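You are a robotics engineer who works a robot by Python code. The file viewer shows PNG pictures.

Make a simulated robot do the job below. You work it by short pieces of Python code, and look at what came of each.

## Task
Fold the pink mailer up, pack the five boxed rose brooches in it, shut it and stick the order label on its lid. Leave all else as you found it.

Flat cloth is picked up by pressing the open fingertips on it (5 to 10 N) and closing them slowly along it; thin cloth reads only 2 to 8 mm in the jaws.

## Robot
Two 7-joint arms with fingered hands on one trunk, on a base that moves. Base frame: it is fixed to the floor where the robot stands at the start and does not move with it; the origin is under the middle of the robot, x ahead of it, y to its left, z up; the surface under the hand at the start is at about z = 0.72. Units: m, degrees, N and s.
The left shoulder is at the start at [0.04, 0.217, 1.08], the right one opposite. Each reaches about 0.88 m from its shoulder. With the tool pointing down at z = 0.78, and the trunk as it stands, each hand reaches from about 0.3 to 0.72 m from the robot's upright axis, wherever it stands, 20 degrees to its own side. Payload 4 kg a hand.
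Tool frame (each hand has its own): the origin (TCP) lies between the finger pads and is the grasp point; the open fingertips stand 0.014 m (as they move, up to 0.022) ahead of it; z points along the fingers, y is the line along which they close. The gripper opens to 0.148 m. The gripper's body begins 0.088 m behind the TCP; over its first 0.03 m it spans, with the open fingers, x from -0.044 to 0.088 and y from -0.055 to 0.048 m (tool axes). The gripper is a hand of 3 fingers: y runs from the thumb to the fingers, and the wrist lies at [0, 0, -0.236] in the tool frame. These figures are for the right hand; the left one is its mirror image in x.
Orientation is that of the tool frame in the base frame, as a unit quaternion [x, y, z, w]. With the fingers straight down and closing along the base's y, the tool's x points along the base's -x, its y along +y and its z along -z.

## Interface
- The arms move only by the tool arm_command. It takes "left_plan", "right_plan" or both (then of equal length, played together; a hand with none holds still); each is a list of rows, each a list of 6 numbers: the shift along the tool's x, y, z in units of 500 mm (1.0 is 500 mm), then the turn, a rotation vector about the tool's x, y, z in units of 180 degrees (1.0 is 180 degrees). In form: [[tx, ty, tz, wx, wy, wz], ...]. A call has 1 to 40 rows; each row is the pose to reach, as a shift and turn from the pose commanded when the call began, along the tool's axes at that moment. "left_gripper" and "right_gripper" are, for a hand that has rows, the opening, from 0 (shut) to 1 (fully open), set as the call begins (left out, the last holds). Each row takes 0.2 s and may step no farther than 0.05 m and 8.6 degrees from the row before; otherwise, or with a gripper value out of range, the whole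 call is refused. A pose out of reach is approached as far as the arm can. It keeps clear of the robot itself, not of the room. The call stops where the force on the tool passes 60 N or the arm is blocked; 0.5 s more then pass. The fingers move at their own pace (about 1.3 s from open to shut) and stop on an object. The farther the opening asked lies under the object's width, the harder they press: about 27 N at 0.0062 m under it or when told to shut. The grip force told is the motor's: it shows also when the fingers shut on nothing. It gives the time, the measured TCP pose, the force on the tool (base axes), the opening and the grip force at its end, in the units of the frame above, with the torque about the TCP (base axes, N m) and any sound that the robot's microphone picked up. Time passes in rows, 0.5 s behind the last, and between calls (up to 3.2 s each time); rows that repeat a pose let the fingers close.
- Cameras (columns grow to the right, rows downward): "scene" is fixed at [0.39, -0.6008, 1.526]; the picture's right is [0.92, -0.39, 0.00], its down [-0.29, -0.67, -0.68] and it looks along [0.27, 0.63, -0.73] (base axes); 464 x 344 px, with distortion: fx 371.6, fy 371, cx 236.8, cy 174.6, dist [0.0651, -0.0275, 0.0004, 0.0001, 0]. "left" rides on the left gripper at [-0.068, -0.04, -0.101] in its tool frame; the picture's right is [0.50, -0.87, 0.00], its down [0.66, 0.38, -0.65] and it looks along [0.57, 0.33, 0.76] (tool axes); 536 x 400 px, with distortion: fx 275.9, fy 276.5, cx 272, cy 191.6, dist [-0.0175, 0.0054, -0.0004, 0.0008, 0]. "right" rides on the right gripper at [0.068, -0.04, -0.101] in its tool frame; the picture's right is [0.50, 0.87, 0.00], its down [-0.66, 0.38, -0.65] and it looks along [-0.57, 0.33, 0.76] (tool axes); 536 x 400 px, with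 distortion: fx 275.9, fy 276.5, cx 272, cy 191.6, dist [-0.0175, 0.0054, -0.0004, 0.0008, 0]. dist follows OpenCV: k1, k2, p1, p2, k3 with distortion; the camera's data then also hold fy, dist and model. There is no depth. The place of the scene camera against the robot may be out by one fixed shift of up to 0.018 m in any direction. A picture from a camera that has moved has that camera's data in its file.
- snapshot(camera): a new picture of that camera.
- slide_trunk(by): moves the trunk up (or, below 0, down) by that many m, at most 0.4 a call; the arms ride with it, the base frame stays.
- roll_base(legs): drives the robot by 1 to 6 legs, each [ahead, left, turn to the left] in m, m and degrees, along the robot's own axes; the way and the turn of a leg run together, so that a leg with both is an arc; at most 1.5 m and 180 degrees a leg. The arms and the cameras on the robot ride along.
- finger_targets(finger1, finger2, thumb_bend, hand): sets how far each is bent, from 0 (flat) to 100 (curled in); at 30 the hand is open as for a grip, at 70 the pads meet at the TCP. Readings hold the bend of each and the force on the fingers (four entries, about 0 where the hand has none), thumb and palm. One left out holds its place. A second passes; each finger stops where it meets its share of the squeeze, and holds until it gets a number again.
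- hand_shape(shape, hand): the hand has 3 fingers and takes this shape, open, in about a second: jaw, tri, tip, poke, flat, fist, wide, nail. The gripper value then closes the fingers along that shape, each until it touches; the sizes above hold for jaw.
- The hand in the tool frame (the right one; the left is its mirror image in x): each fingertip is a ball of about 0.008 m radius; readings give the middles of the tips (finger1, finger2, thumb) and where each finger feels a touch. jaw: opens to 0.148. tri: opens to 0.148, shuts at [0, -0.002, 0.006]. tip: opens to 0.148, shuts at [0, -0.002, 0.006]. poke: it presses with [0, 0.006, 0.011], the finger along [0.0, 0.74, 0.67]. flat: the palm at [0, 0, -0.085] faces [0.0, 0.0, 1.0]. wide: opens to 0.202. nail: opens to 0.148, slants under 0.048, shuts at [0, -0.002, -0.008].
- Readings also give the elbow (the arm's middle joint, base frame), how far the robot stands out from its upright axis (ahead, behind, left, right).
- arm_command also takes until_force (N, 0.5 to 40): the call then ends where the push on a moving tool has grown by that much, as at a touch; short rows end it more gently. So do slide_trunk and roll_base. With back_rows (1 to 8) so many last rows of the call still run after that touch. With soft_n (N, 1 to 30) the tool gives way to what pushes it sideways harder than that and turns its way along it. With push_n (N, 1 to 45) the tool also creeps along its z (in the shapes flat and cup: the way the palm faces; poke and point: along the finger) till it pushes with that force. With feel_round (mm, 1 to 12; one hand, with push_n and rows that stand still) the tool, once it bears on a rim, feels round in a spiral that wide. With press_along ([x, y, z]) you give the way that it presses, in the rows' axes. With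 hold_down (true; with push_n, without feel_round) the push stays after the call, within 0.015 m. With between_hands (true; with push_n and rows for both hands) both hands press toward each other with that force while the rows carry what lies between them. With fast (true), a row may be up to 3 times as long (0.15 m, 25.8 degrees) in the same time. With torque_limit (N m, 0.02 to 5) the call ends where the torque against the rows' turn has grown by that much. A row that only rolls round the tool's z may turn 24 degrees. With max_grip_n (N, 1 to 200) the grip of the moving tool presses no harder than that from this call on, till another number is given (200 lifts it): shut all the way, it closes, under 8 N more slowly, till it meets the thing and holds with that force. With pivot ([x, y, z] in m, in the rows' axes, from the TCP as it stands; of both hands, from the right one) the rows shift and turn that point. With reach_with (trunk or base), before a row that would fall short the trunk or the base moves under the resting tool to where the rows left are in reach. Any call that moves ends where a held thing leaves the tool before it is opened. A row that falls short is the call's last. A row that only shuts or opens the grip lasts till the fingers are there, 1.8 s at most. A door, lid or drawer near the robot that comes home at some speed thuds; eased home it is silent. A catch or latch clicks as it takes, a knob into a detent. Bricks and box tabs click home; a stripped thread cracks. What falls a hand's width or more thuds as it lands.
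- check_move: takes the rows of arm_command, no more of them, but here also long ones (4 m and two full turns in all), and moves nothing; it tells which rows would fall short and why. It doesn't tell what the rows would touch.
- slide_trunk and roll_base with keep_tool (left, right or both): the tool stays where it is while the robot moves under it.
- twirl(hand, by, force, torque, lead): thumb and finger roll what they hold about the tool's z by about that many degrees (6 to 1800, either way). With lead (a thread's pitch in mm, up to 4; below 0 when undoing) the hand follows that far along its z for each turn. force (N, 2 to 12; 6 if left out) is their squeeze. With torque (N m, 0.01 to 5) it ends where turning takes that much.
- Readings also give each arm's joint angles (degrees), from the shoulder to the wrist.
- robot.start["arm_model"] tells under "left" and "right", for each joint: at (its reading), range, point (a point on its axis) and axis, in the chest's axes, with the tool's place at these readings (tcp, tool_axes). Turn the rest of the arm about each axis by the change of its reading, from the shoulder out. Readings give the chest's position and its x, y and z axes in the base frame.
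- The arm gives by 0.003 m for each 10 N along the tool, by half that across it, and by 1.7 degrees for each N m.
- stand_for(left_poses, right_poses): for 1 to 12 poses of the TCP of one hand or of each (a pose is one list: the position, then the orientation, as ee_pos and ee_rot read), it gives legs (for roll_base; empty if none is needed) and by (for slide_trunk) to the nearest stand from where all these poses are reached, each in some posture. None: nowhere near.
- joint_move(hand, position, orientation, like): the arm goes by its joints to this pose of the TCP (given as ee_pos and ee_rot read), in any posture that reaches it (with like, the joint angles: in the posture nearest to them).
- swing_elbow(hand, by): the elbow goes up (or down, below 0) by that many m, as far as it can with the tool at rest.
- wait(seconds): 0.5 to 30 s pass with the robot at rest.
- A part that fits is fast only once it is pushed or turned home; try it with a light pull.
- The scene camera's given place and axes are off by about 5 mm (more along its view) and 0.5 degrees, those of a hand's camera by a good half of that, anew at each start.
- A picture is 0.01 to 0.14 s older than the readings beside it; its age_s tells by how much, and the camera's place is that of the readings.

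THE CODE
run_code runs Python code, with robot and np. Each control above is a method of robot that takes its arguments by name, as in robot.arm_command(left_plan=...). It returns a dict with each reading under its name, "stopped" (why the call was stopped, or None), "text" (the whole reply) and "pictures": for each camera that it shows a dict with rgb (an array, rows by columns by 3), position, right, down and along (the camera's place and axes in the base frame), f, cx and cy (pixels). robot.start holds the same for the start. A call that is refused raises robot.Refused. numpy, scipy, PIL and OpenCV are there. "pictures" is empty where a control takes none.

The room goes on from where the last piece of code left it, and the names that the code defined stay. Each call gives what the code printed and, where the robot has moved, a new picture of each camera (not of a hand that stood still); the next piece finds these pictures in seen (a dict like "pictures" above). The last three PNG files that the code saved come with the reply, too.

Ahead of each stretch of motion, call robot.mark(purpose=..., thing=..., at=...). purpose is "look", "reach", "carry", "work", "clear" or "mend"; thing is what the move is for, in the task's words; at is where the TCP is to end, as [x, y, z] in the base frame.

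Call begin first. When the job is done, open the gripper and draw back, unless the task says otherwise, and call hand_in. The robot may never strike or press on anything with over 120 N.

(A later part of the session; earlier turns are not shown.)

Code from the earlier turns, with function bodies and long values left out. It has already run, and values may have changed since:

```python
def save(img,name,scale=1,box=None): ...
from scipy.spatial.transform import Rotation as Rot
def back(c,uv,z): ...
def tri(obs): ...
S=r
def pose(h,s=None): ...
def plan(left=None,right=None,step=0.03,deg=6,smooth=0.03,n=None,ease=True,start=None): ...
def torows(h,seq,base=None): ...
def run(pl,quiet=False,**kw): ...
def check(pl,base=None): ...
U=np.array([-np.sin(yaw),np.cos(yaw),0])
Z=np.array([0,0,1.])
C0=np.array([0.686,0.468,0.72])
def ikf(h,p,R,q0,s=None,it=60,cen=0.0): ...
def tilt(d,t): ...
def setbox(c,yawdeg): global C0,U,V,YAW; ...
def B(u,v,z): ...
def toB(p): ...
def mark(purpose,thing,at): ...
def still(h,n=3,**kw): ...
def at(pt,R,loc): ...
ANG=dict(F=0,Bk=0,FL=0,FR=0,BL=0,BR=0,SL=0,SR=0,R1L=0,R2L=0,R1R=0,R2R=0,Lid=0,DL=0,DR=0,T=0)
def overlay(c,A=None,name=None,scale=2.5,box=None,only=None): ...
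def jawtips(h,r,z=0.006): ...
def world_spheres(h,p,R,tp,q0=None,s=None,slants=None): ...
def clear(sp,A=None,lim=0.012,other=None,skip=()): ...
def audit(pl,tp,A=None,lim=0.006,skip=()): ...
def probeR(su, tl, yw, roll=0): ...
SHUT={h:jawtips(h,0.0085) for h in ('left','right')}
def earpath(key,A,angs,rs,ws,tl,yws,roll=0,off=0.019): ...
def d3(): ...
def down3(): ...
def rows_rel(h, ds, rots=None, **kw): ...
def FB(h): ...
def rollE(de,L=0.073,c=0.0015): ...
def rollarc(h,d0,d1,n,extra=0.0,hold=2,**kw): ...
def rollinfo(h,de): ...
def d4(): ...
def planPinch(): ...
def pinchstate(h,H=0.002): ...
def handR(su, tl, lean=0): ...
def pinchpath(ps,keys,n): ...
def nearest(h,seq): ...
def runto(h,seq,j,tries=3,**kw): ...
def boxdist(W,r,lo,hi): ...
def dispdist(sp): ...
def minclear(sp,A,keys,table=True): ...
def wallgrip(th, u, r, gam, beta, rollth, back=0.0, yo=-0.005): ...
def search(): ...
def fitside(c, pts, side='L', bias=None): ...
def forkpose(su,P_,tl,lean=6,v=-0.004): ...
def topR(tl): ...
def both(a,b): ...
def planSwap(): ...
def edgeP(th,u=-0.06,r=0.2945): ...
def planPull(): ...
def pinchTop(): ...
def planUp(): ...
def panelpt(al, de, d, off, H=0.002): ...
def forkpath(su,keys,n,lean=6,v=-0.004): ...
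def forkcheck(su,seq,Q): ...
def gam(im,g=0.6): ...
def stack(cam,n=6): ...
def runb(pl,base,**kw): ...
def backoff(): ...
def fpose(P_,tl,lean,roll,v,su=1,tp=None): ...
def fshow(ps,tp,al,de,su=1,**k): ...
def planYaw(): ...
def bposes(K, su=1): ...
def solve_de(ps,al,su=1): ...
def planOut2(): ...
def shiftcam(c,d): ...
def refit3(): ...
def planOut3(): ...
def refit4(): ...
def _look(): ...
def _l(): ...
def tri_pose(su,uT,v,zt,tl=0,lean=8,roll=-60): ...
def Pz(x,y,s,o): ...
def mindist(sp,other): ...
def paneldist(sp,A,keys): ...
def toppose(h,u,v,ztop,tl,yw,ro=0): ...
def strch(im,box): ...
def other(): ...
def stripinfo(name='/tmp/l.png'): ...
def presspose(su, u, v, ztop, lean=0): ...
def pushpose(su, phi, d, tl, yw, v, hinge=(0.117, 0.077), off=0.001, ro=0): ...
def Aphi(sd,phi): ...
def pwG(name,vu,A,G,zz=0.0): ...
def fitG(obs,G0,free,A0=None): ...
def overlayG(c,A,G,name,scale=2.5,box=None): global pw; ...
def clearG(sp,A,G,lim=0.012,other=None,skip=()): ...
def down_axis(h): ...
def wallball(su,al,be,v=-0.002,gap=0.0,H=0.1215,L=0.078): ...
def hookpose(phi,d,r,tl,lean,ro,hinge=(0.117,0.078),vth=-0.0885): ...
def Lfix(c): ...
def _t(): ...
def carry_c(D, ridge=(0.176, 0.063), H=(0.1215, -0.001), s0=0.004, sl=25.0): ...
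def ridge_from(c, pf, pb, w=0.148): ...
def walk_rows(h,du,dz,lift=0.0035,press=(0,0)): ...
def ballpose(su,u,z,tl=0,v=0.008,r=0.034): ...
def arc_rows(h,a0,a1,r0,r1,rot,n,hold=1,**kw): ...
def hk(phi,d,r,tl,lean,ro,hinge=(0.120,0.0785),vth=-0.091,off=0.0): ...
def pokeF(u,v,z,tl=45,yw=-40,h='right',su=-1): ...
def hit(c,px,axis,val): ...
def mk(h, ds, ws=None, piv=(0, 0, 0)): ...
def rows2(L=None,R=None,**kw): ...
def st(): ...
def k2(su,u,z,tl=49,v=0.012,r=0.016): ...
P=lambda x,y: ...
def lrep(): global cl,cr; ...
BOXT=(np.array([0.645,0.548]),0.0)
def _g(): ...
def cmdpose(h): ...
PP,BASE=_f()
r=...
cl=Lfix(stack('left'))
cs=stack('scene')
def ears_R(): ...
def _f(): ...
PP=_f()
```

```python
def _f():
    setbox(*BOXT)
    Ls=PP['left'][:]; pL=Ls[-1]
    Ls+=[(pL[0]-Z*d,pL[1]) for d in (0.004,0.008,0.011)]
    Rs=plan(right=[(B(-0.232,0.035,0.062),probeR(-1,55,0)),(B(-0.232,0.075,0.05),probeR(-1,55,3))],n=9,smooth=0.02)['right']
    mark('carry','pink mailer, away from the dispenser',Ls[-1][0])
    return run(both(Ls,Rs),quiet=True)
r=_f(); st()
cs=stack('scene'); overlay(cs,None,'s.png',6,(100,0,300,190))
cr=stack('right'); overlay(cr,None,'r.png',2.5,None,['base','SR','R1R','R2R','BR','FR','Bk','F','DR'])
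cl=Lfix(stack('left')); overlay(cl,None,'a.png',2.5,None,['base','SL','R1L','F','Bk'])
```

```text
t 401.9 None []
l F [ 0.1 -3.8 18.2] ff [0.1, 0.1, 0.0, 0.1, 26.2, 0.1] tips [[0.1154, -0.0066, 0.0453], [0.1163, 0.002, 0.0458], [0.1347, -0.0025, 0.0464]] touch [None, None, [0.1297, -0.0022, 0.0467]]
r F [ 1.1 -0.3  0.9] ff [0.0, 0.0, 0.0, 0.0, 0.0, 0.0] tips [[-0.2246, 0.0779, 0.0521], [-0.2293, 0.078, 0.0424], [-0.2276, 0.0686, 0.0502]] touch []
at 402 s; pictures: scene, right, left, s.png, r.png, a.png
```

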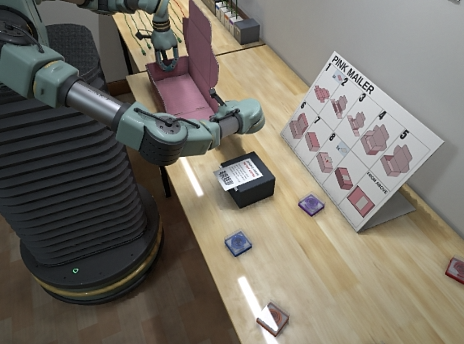

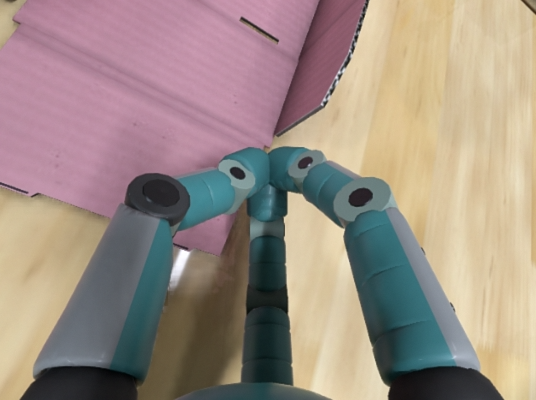

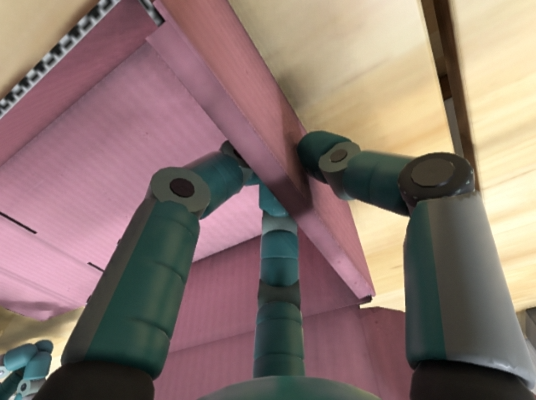

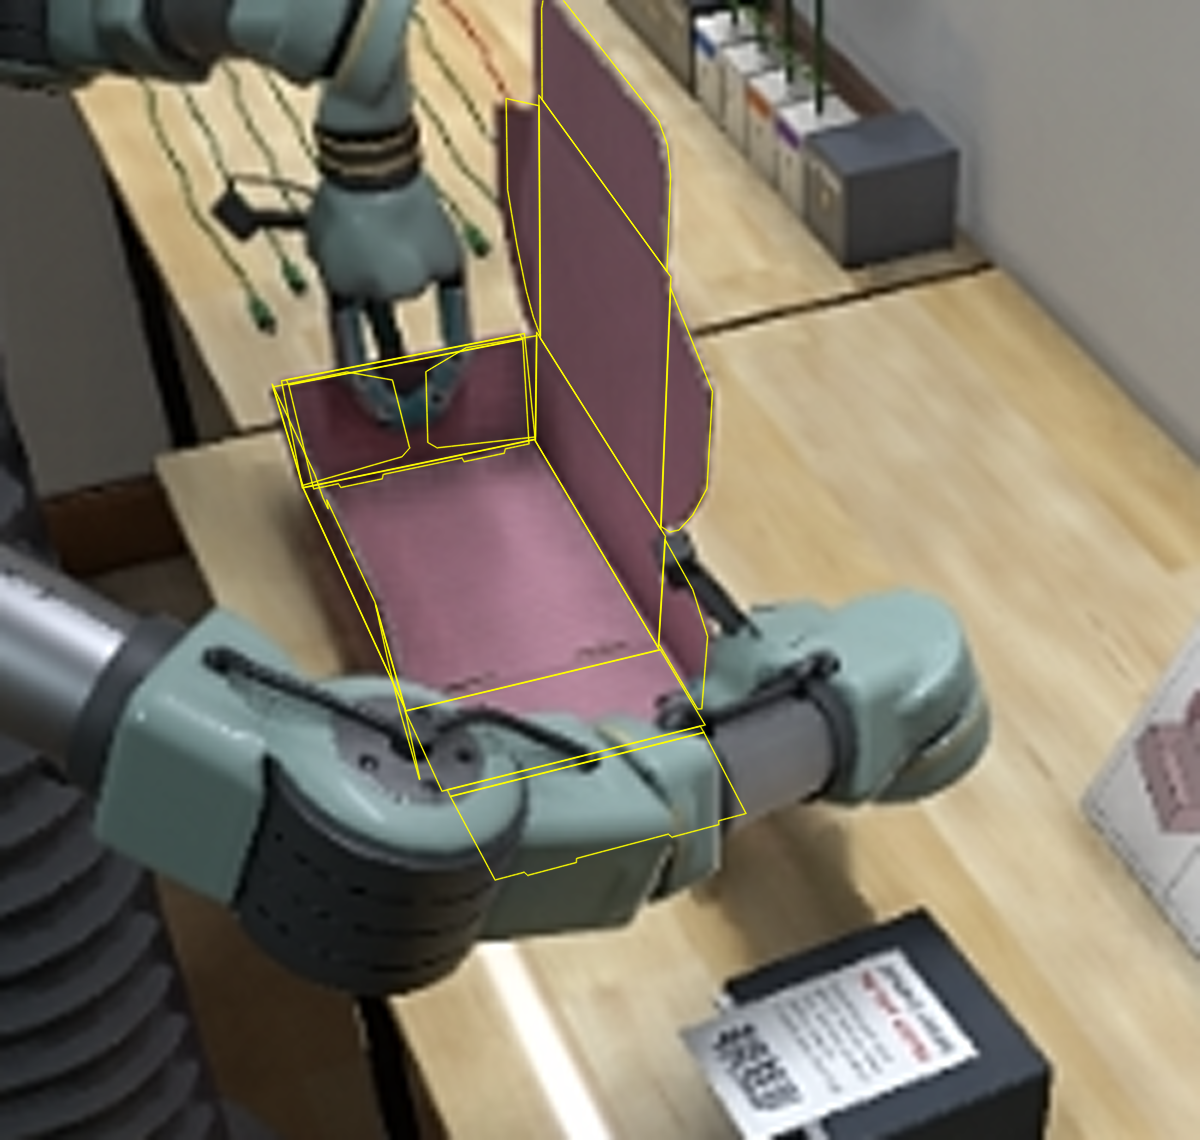

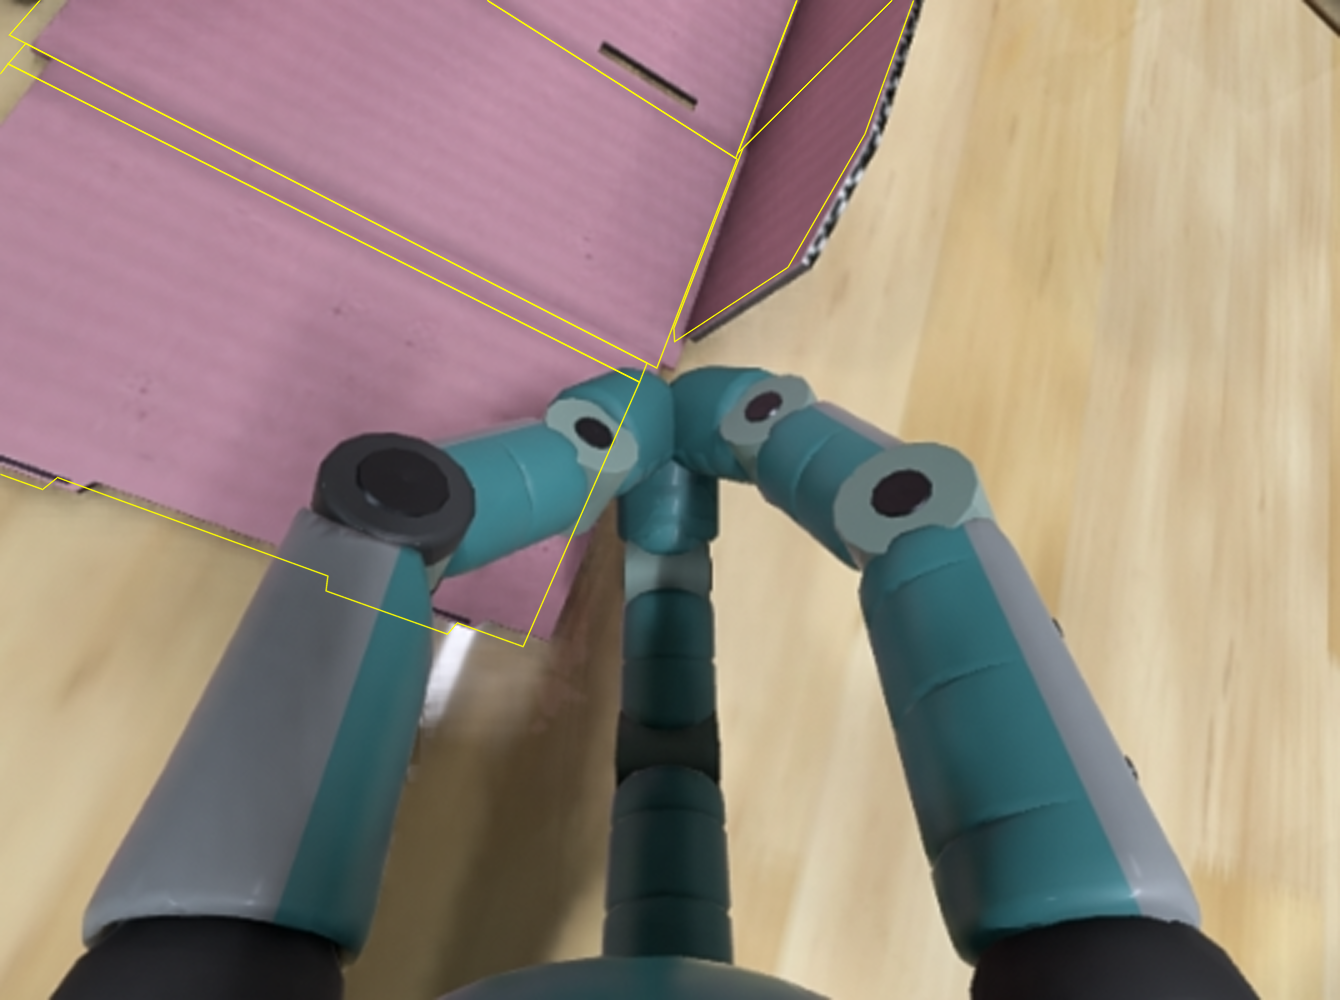

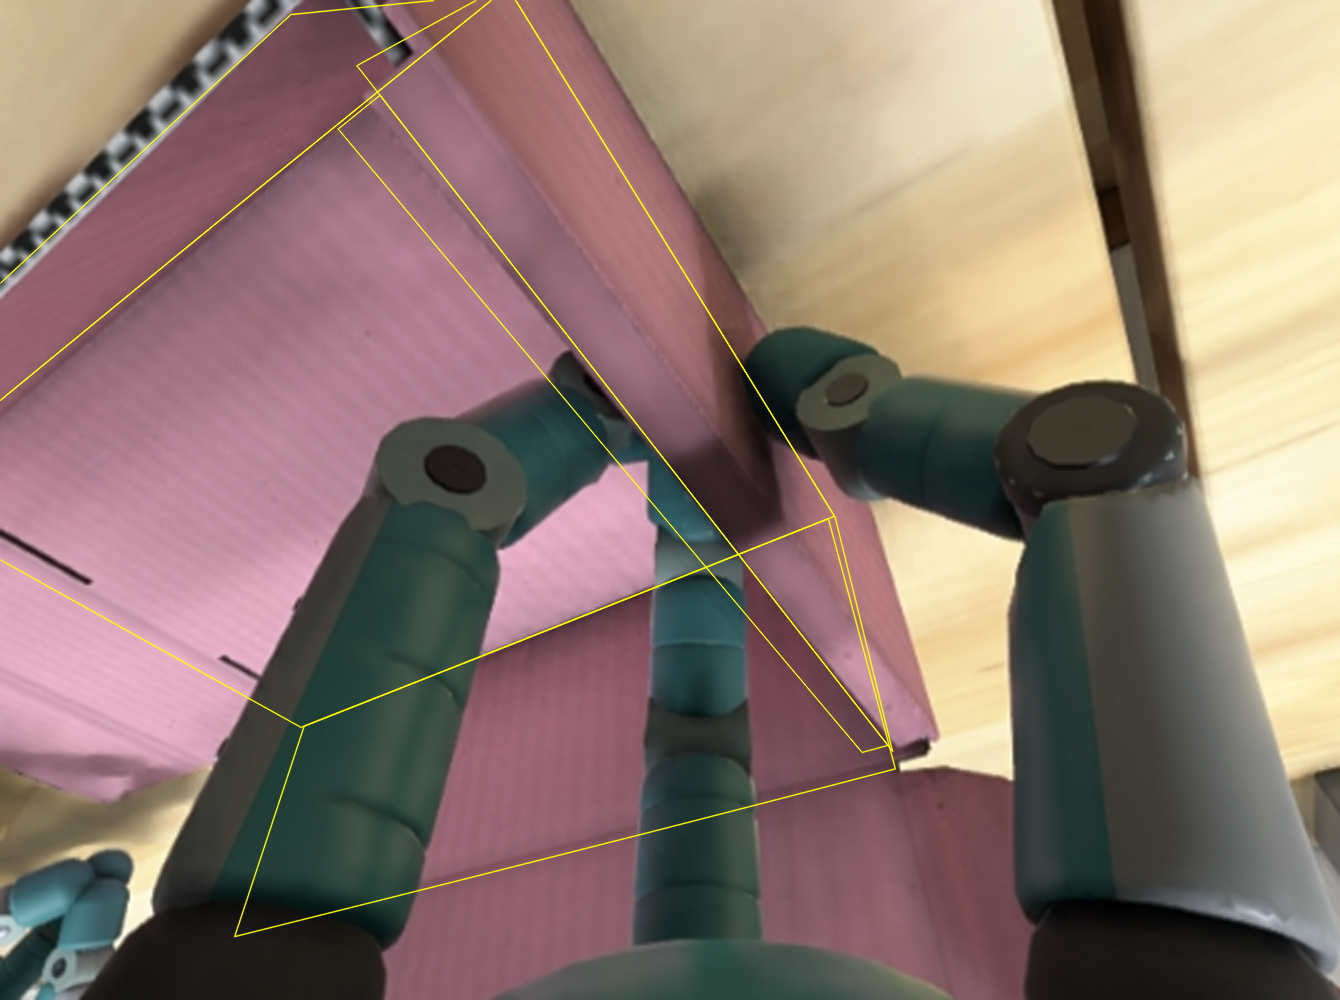

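```python
setbox((0.6468,0.550),0.8)
def _f():
    eb,ebk,ef,efk=ears_R()
    a=plan(right=[(B(-0.218,0.118,0.042),probeR(-1,55,6)),eb[0]],step=0.028,smooth=0.02)['right']
    b=plan(right=eb[1:],start={'right':eb[0]},step=0.02,smooth=0.005)['right']
    c=plan(right=ebk+[(B(-0.226,-0.03,0.045),probeR(-1,55,-14)),(B(-0.226,-0.115,0.04),probeR(-1,55,-18))],start={'right':eb[-1]},step=0.032,smooth=0.02)['right']
    audit({'right':a},{'right':SHUT['right']},ANG,0.006); audit({'right':c},{'right':SHUT['right']},dict(ANG,BR=74),0.006)
    P={'right':a+b+c}; check(P); print(len(a),len(b),len(c)); return P
PP=_f()
```

```text
audit 4 rows:
  3 r: th-mid:BR=-4 th-prox:BR=4
audit 8 rows:
  0 r: f2-mid:BR=-10 f2-tip:BR=-9 f1-mid:BR=5
  1 r: f2-tip:BR=-9 f1-tip:BR=-9 f1-mid:BR=-6 th-tip:BR=-4 th-mid:BR=4
every row is in reach
right fingertips at the last pose, as now bent (base frame): [[0.54, 0.329, 0.762], [0.54, 0.323, 0.753], [0.531, 0.327, 0.758]]
4 8 8
at 402 s; pictures: scene
```

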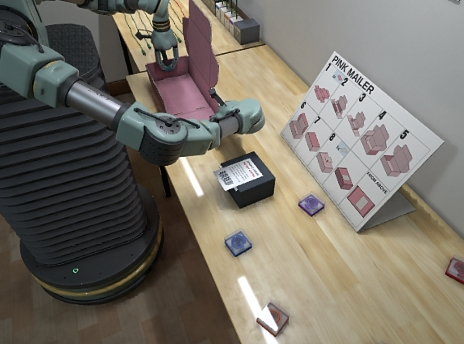

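```python
def _f():
    seq=PP['right']; seq=seq[:12]+[seq[11]]+seq[12:]
    mark('work','right back ear of the pink mailer',seq[11][0])
    return rows2(mk('left',[(0,0.0003,-0.003),(0,0.0006,-0.006)]),torows('right',seq))
r=_f(); st()
cs=stack('scene'); overlay(cs,dict(ANG,BR=74),'s.png',6,(100,0,300,190))
cr=stack('right'); overlay(cr,dict(ANG,BR=74),'r.png',2.5,None,['base','SR','R1R','R2R','BR','FR','F'])
```

```text
t 406.7 None []
l F [ 0.9 -7.  28.4] ff [0.0, 0.1, 0.0, 0.1, 29.2, 0.0] tips [[0.112, -0.0071, 0.0453], [0.1122, 0.0006, 0.0465], [0.1307, -0.0019, 0.0478]] touch [None, None, [0.1271, -0.0029, 0.0479]]
r F [ 1.3  0.  -0.5] ff [0.0, 0.0, 0.0, 0.0, 0.0, 0.0] tips [[-0.22, -0.1103, 0.0426], [-0.2255, -0.1099, 0.0327], [-0.2213, -0.1199, 0.0387]] touch []
at 407 s; pictures: scene, right, s.png, r.png
```

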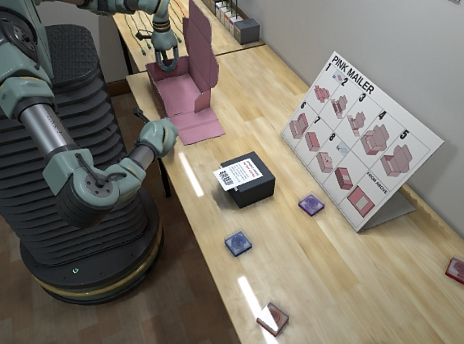

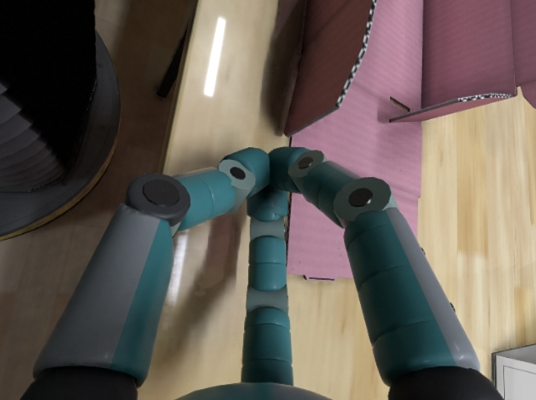

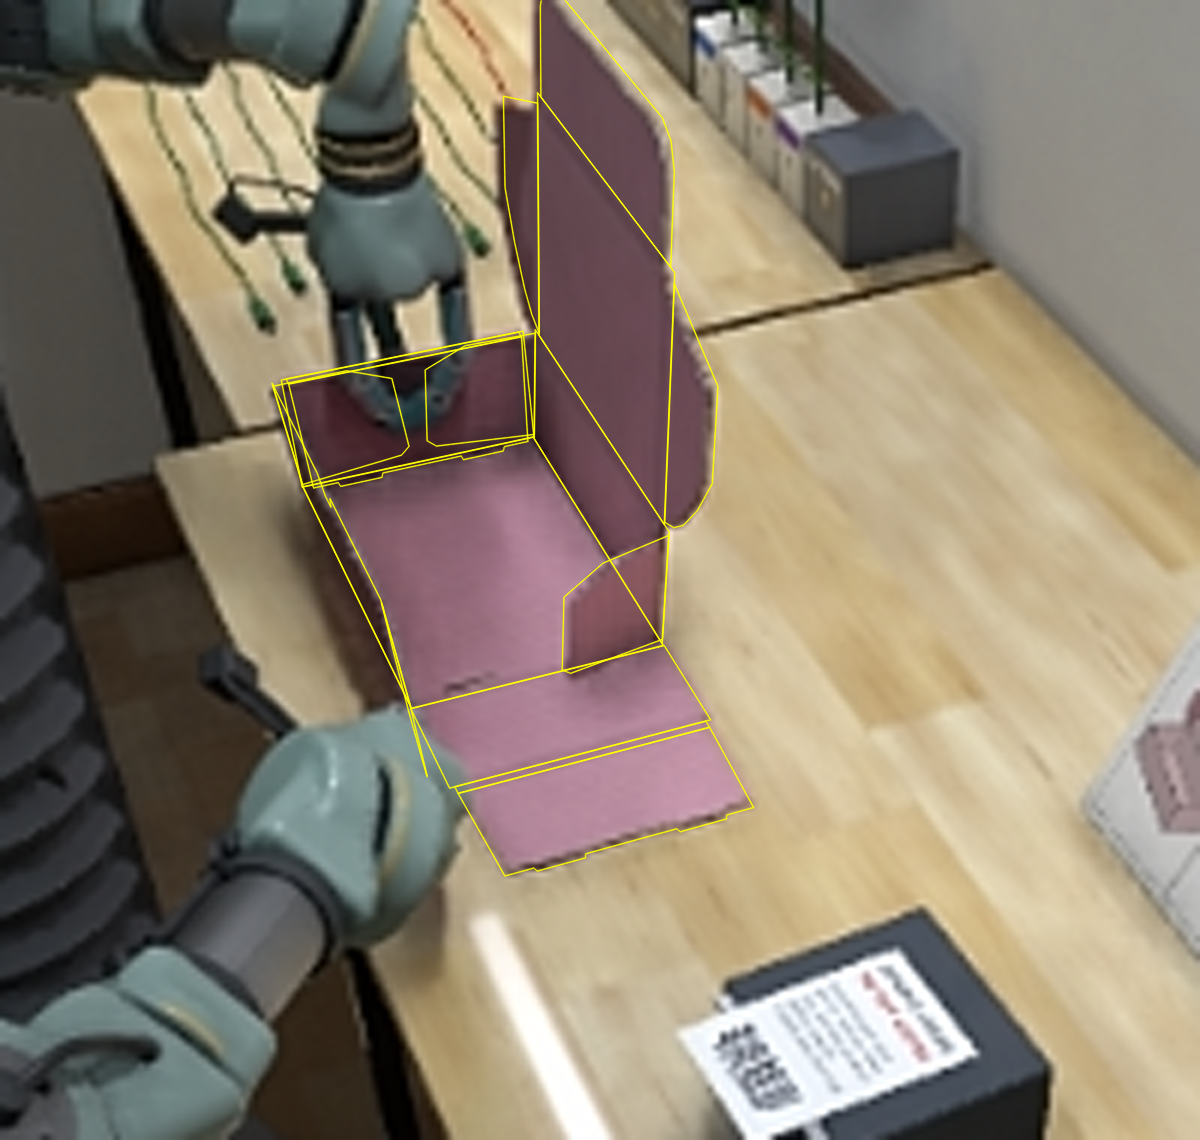

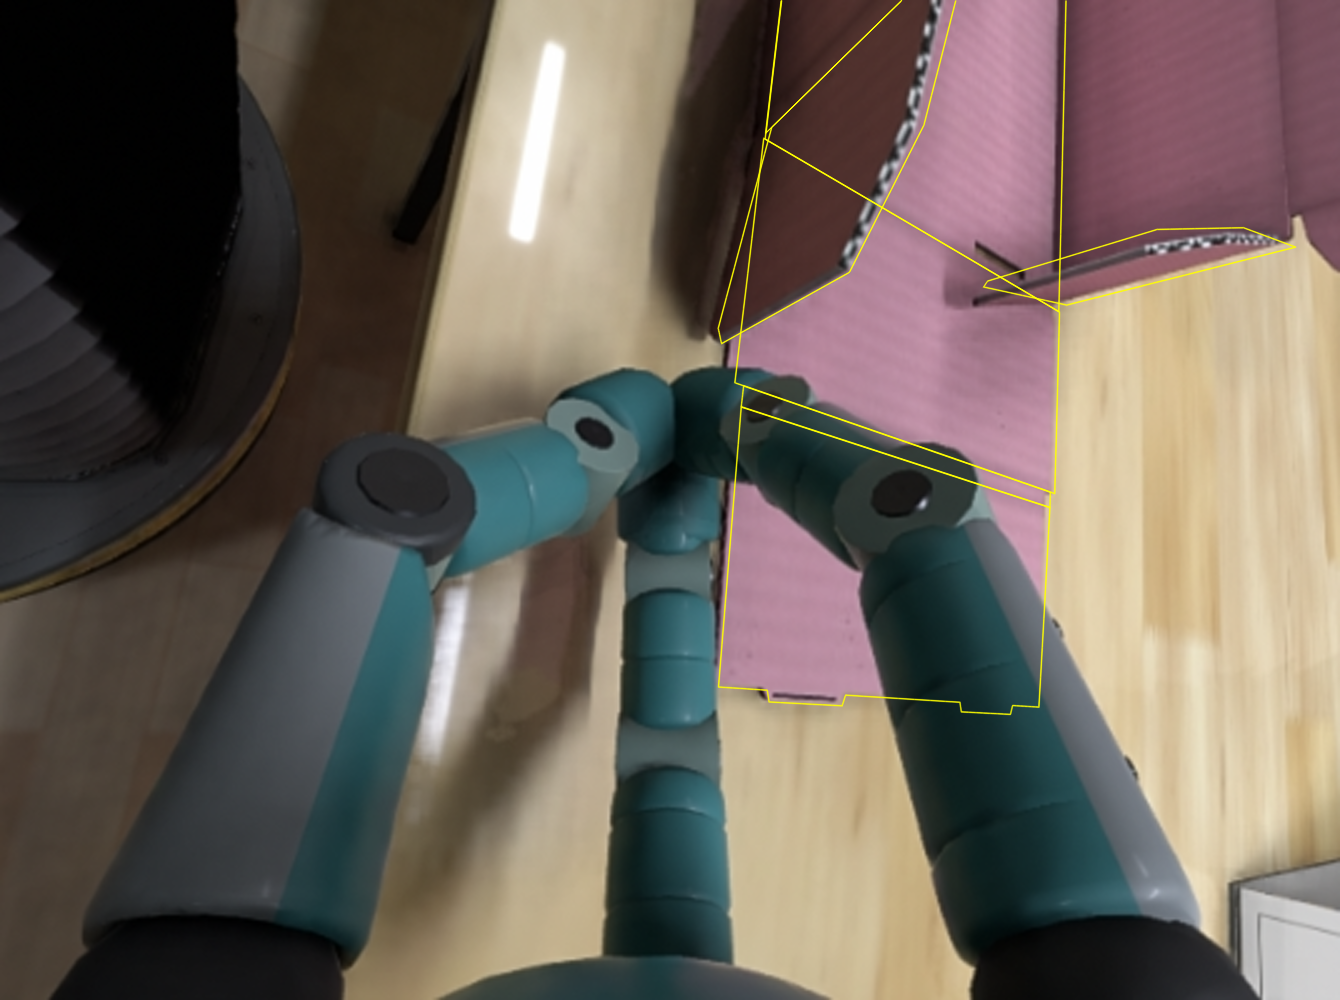

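```python
setbox((0.6455,0.5495),0.6); ANG.update(BR=71,FR=-5)
def fR(u,z,tl,r,v=-0.004): return at(B(u,v,z),tilt(U,tl),(0,0.5*r,0.006))
def _f():
    eb,ebk,ef,efk=ears_R()
    a=plan(right=[ef[0]],step=0.028)['right']
    b=plan(right=ef[1:],start={'right':ef[0]},step=0.02,smooth=0.005)['right']; b=b+b[-1:]
    Rm=probeR(-1,55,0); Rt=tilt(U,55); dR=(Rm.inv()*Rt).as_rotvec(); mid=lambda s:Rm*Rot.from_rotvec(dR*s); print(np.degrees(dR))
    c=plan(right=efk+[(B(-0.24,-0.02,0.062),mid(0.3)),(B(-0.305,-0.008,0.06),mid(0.7)),fR(-0.305,0.042,55,0.016)],start={'right':ef[-1]},step=0.03,deg=8,smooth=0.02)['right']
    audit({'right':a},{'right':SHUT['right']},ANG,0.006); audit({'right':c},{'right':jawtips('right',0.016)},dict(ANG,FR=72),0.006)
    P={'right':a+b+c}; check(P); print(len(a),len(b),len(c))
    q=np.array(S['right_joint angles'])
    for x in P['right'][::2]+P['right'][-1:]:
        sp=world_spheres('right',*x,SHUT['right'],q); q=sp[3]
    print(q.round(0),dispdist(sp))
    for x in (fR(-0.258,0.04,55,0.016),fR(-0.20,0.12,45,0.03),fR(-0.131,0.135,35,0.042),fR(-0.072,0.087,18,0.042),fR(-0.106,0.036,0,0.016)):
        sp=world_spheres('right',*x,SHUT['right'],q); q=sp[3]; print(q.round(0),dispdist(sp))
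    return a,b,c
Ea,Eb,Ec=_f()
```

```text
[ -0.   0. -90.]
audit 3 rows:
audit 15 rows:
  0 r: th-mid:FR=-8 f2-mid:FR=-7 th-tip:FR=-1 f2-tip:FR=2
  1 r: th-tip:FR=-8 f2-tip:FR=-7 th-mid:FR=-3 f2-mid:FR=-3
  2 r: f1-tip:FR=-3 f2-tip:FR=-2 th-tip:FR=-2 f1-mid:FR=5
every row is in reach
right fingertips at the last pose, as now bent (base frame): [[0.64, 0.242, 0.759], [0.651, 0.242, 0.757], [0.645, 0.236, 0.751]]
3 10 15
[ 34.  52. -43.  83. 140. -86. -59.] (np.float64(-0.003268694538367041), 'palm')
[ 34.  49. -45.  88. 134. -81. -55.] (np.float64(0.01854658698804529), 'wrist')
[ 49.  49. -53. 104. 122. -81. -27.] (np.float64(0.13075501988041932), 'palm')
[ 60.  41. -63. 109. 113. -86.  -6.] (np.float64(0.1199106213258347), 'elbow')
[ 68.  26. -77. 104. 106. -96.  13.] (np.float64(0.12333363163211013), 'elbow')
[  72.   18.  -89.   98.  107. -107.   23.] (np.float64(0.14721217466649777), 'elbow')
at 407 s; pictures: scene
```

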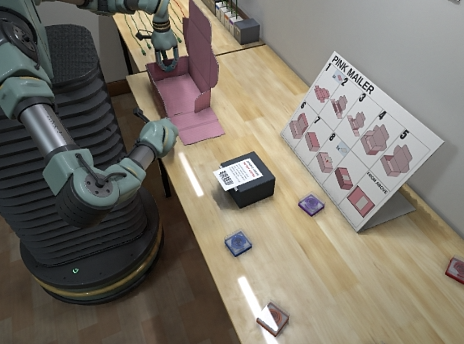

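```python
def _f():
    eb,ebk,ef,efk=ears_R()
    Rm=probeR(-1,55,0); Rt=tilt(U,49); dR=(Rm.inv()*Rt).as_rotvec(); mid=lambda s:Rm*Rot.from_rotvec(dR*s)
    c=plan(right=efk+[(B(-0.23,-0.025,0.06),mid(0.35)),(B(-0.285,-0.012,0.06),mid(0.78)),fR(-0.291,0.046,49,0.016)],start={'right':ef[-1]},step=0.03,deg=8.4,smooth=0.02,ease=False)['right']
    audit({'right':c[3:]},{'right':jawtips('right',0.016)},dict(ANG,FR=72),0.008)
    q=np.array(S['right_joint angles'])
    for x in (Ea+Eb)[::2]: q=ikf('right',*x,q,S)[0]
    for x in c:
        sp=world_spheres('right',*x,jawtips('right',0.016),q); q=sp[3]; print(q.round(0),dispdist(sp))
    check({'right':Ea+Eb+c}); return c
Ec=_f()
# the dispenser's near corners as the scene camera sees them
for px in ((922,908),(725,982),(1048,1070),(682,1025),(900,950)): print(back(cs,[Pz(*px,6,(100,0))],0.80).round(3))
```

```text
audit 11 rows:
[ 51.  40. -73.  96. 125. -59.  44.] (np.float64(0.08052726304000694), 'forearm')
[ 50.  44. -71.  96. 126. -59.  41.] (np.float64(0.07706040913455477), 'forearm')
[ 48.  47. -69.  97. 128. -59.  37.] (np.float64(0.060288676391414775), 'wrist')
[ 47.  49. -67.  98. 128. -61.  29.] (np.float64(0.05527506671229876), 'wrist')
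[ 46.  51. -65.  98. 129. -64.  21.] (np.float64(0.053926312790129674), 'wrist')
[ 45.  52. -63.  98. 130. -66.  13.] (np.float64(0.05424591956451086), 'wrist')
[ 44.  54. -60.  98. 131. -68.   5.] (np.float64(0.054048064056721565), 'wrist')
[ 43.  54. -58.  97. 132. -71.  -3.] (np.float64(0.05354839520237749), 'wrist')
[ 42.  54. -57.  96. 132. -73. -11.] (np.float64(0.05383736477122952), 'wrist')
[ 42.  54. -55.  95. 133. -75. -19.] (np.float64(0.05480488647157301), 'palm')
[ 41.  55. -53.  93. 134. -78. -27.] (np.float64(0.0423096311594691), 'palm')
[ 40.  54. -51.  92. 134. -80. -35.] (np.float64(0.031887526025441), 'palm')
[ 39.  54. -49.  91. 133. -81. -44.] (np.float64(0.02348421970676807), 'palm')
[ 38.  53. -47.  89. 132. -82. -52.] (np.float64(0.015886732061186154), 'palm')
every row is in reach
right fingertips at the last pose, as now bent (base frame): [[0.64, 0.256, 0.763], [0.651, 0.256, 0.762], [0.645, 0.248, 0.756]]
[[0.738 0.095 0.8  ]]
[[0.634 0.084 0.8  ]]
[[ 0.747 -0.021  0.8  ]]
[[0.606 0.066 0.8  ]]
[[0.717 0.073 0.8  ]]
at 407 s; pictures: scene
```

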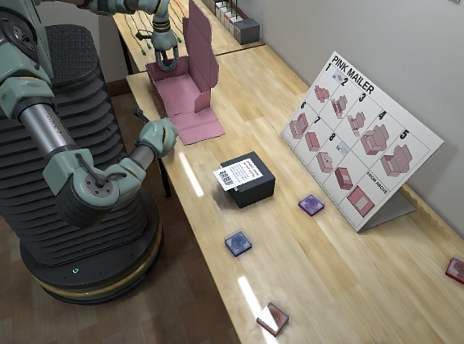

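```python
mark('work','right front ear of the pink mailer',Eb[-1][0])
r=run({'right':Ea+Eb},quiet=True); st()
def _f():
    p,R=pose('left'); piv=R.inv().apply(B(0.127,0,-0.0018)-p)
    s=[0]*11+[0.12,0.35,0.62,0.87,1.0,1.0]
    L=mk('left',[(0.0016*t,0.0005*t,0.0025*t) for t in s],[(0,-10.5*t,0) for t in s],piv)
    mark('reach','right side flap of the pink mailer',Ec[-1][0])
    return rows2(L,torows('right',Ec),right_gripper=0.108)
if not r['stopped']: r=_f(); st()
ANG.update(FR=71)
cs=stack('scene'); overlay(cs,None,'s.png',6,(100,0,300,190))
cr=stack('right'); save(gam(cr['rgb'],0.8),'r.png',2.5)
```

```text
t 410.2 None []
l F [ 0.5 -6.2 27.7] ff [0.0, 0.0, 0.0, 0.1, 28.8, 0.0] tips [[0.1124, -0.0061, 0.0452], [0.1127, 0.0016, 0.0464], [0.1312, -0.0009, 0.0477]] touch [None, None, [0.1271, -0.0014, 0.0477]]
r F [-0.8  1.  -0.3] ff [0.0, 0.1, 0.0, 0.1, 0.0, 0.0] tips [[-0.0805, -0.0319, 0.0417], [-0.0857, -0.0321, 0.0317], [-0.0846, -0.0412, 0.0398]] touch []
t 414.7 None []
l F [-3.1 -2.9 19.7] ff [0.0, 0.1, 0.2, 0.0, 24.4, 0.0] tips [[0.1214, -0.007, 0.0467], [0.123, 0.0015, 0.0475], [0.1415, -0.001, 0.0453]] touch [None, None, [0.1362, -0.0015, 0.046]]
r F [-0.7 -0.4 -0.3] ff [0.1, 0.1, 0.0, 0.0, 0.1, 0.0] tips [[-0.2893, -0.0175, 0.0443], [-0.2894, 0.0104, 0.044], [-0.3048, -0.0037, 0.026]] touch []
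at 415 s; pictures: scene, right, left, s.png, r.png
```

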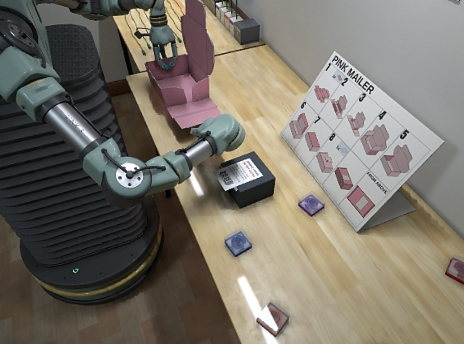

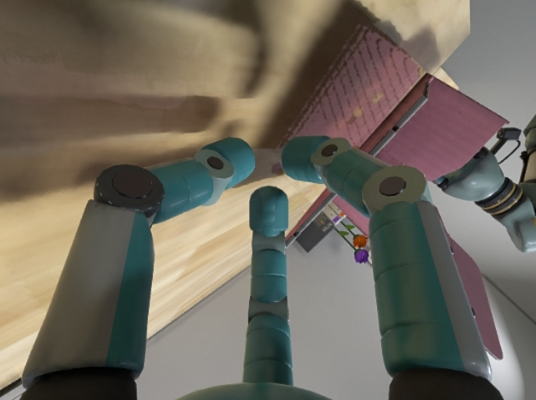

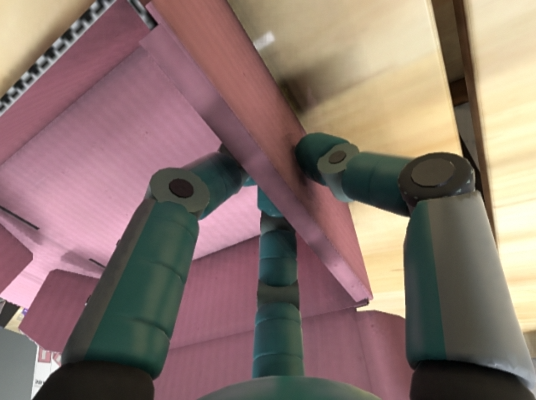

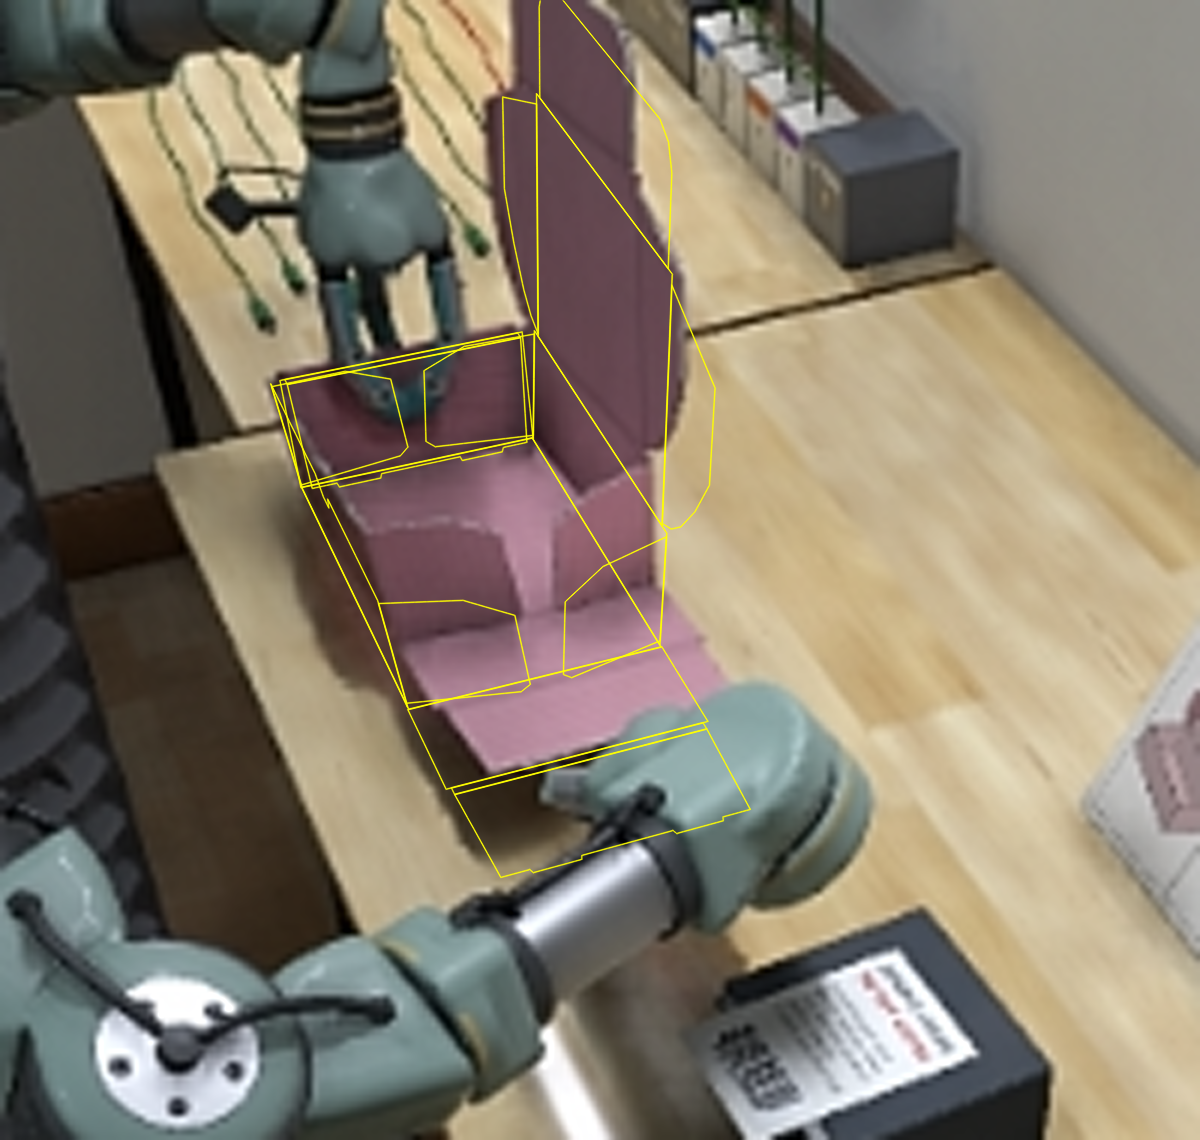

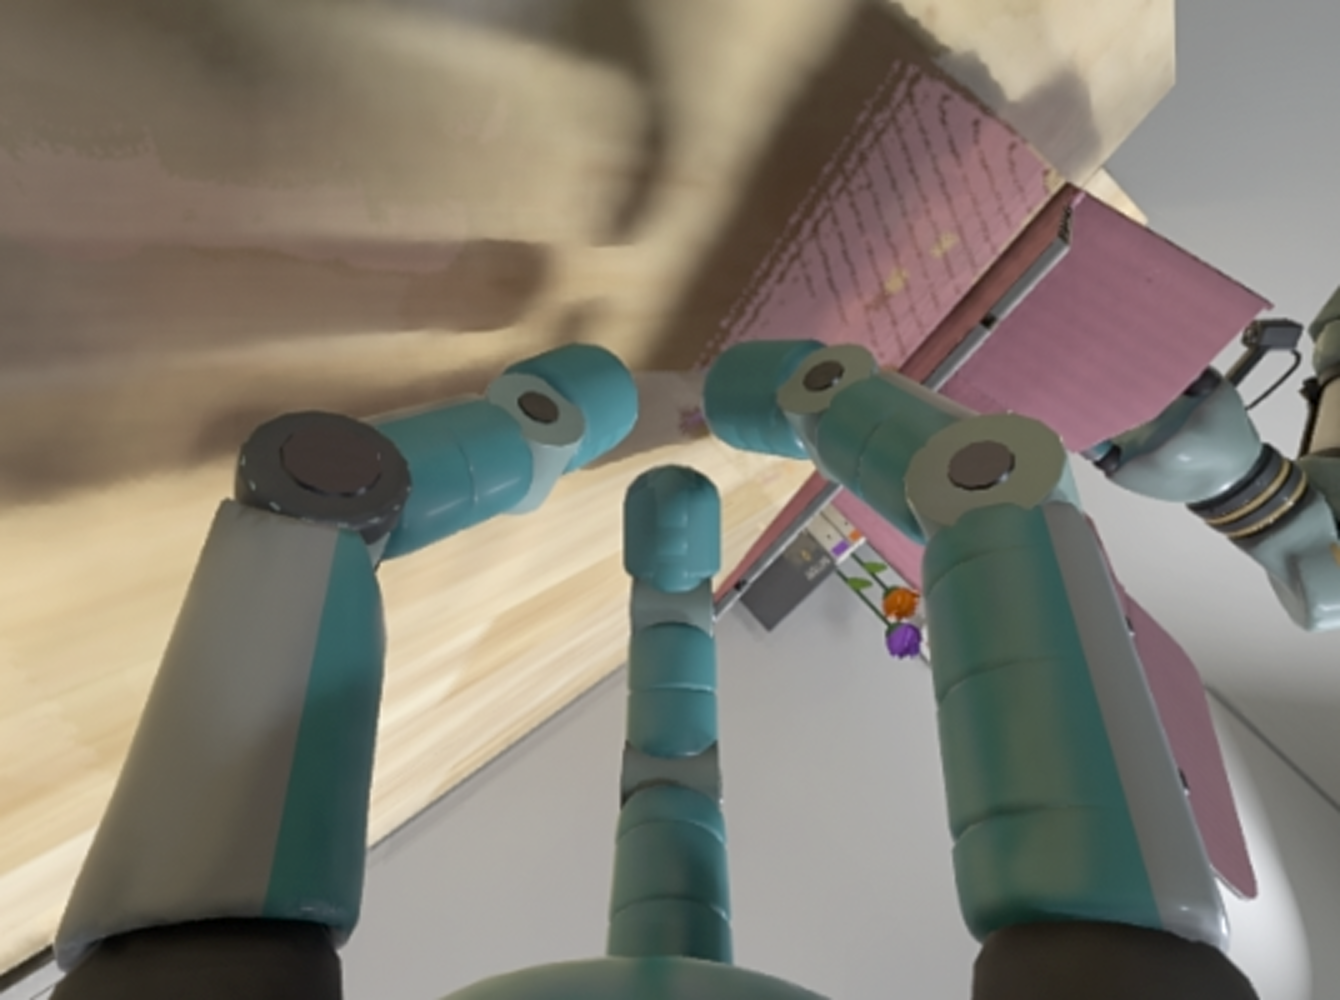

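```python
P=lambda x,y:Pz(x,y,2.5,(0,0))
X=tri([(cr,P(1066,241)),(cs,Pz(486,773,6,(100,0)))]); print(X)
print(hit(cr,P(1066,241),1,-0.071),hit(cr,P(990,322),1,-0.055),hit(cs,Pz(486,773,6,(100,0)),0,-0.269))
for px in ((1066,241),(935,385),(830,490),(718,617)): print(px,hit(cr,P(*px),0,-0.269))
print(toB(cr['position']))
```

```text
(array([0.5814, 0.2833, 0.7857]), [0.0022426791272938513, 0.0022426791272939497])
[-0.394  -0.071   0.0776] [-0.3086 -0.055   0.0688] [-0.269  -0.0698  0.0662]
(1066, 241) [-0.269  -0.0649  0.0646]
(935, 385) [-0.269  -0.0335  0.0653]
(830, 490) [-0.269  -0.0024  0.0646]
(718, 617) [-0.269   0.0452  0.0662]
[-0.4026 -0.0714  0.0785]
at 415 s; pictures: none, as the robot has not moved
```

```python
mark('reach','right side flap of the pink mailer',pose('right')[0]+U*0.031)
r=rows2(None,mk('right',[(0.012,0.002,-0.0015),(0.025,0.004,-0.002),(0.031,0.004,-0.0015)])); st()
cr=stack('right'); save(gam(cr['rgb'],0.8),'r.png',4,(230,50,480,290))
```

```text
t 415.8 None []
l F [-1.6 -2.5 19.5] ff [0.0, 0.0, 0.0, 0.1, 25.2, 0.0] tips [[0.1225, -0.0047, 0.045], [0.1225, 0.0032, 0.0459], [0.1409, 0.0007, 0.0437]] touch [None, None, [0.1361, 0.0001, 0.0448]]
r F [-0.7  0.6  0.1] ff [0.4, 0.2, 0.0, 0.0, 0.0, 0.0] tips [[-0.2586, -0.015, 0.0436], [-0.2587, 0.0129, 0.0433], [-0.2741, -0.0012, 0.0253]] touch [[-0.2646, -0.0343, 0.0744], None, None]
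at 416 s; pictures: scene, right, r.png
```

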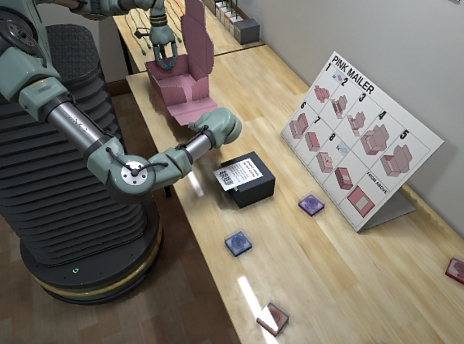

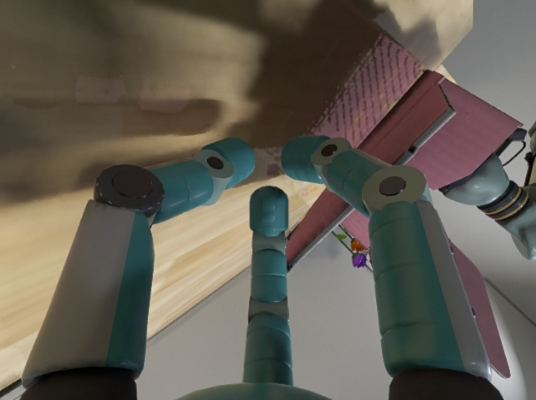

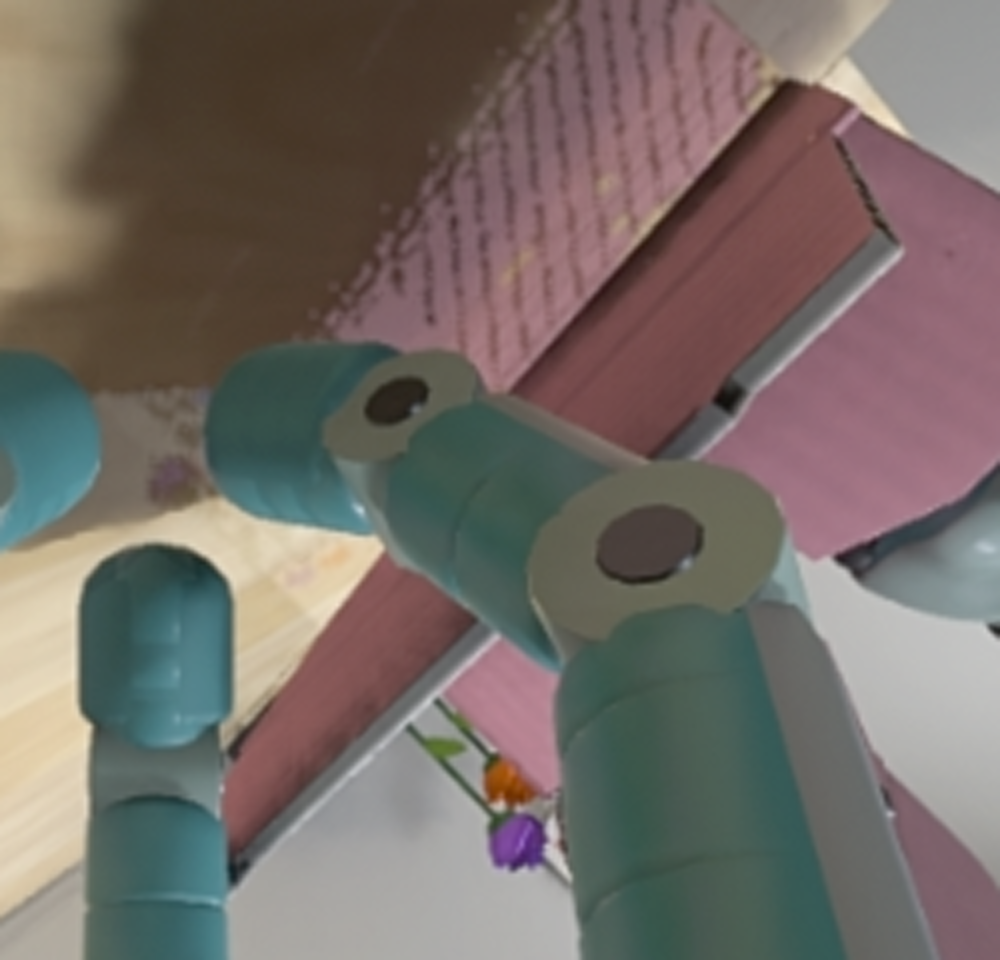

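```python
def _f():
    p,R=pose('right'); piv=R.inv().apply(B(-0.265,0,0.072)-p)
    s=[0.3,0.7,1,1]
    # leaning the back outward on the right side is a turn about +V
    Rr=mk('right',[(0.002*t,0,0.007*t) for t in s],[(0,8*t,0) for t in s],piv)
    mark('clear','left side wall of the pink mailer',pose('left')[0]+Z*0.06)
    rows2(mk('left',[(0.001,0,0.003),(0.001,0,0.006)]),Rr); st()
    rows2(mk('left',[(0,0,0),(0,0,0.001)]),None,left_gripper=0.3); st()
_f()
cr=stack('right'); save(gam(cr['rgb'],0.8),'r.png',4,(230,50,480,290))
cs=stack('scene'); save(cs['rgb'],'s.png',6,(100,0,300,190))
```

```text
t 416.9 None []
l F [-2.3  0.4  8.2] ff [0.0, 0.1, 0.0, 0.1, 23.4, 0.0] tips [[0.1236, -0.0061, 0.0461], [0.1236, 0.0018, 0.047], [0.142, -0.0007, 0.0448]] touch [None, None, [0.1379, -0.0009, 0.0461]]
r F [-0.1 -0.3 -0.6] ff [0.3, 0.3, 0.0, 0.1, 0.1, 0.1] tips [[-0.2527, -0.0147, 0.0519], [-0.2527, 0.0132, 0.0516], [-0.2656, -0.0009, 0.0317]] touch []
t 419.4 None []
l F [-0.5 -0.3  0.2] ff [0.0, 0.0, 0.0, 0.0, 0.0, 0.0] tips [[0.1111, -0.0285, 0.0459], [0.1096, 0.0239, 0.0445], [0.1541, -0.001, 0.0372]] touch []
r F [-0.5  0.1 -1.1] ff [0.0, 0.2, 0.0, 0.1, 0.0, 0.0] tips [[-0.2518, -0.0133, 0.0517], [-0.2518, 0.0146, 0.0513], [-0.2647, 0.0005, 0.0315]] touch []
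at 419 s; pictures: scene, right, left, r.png, s.png
```

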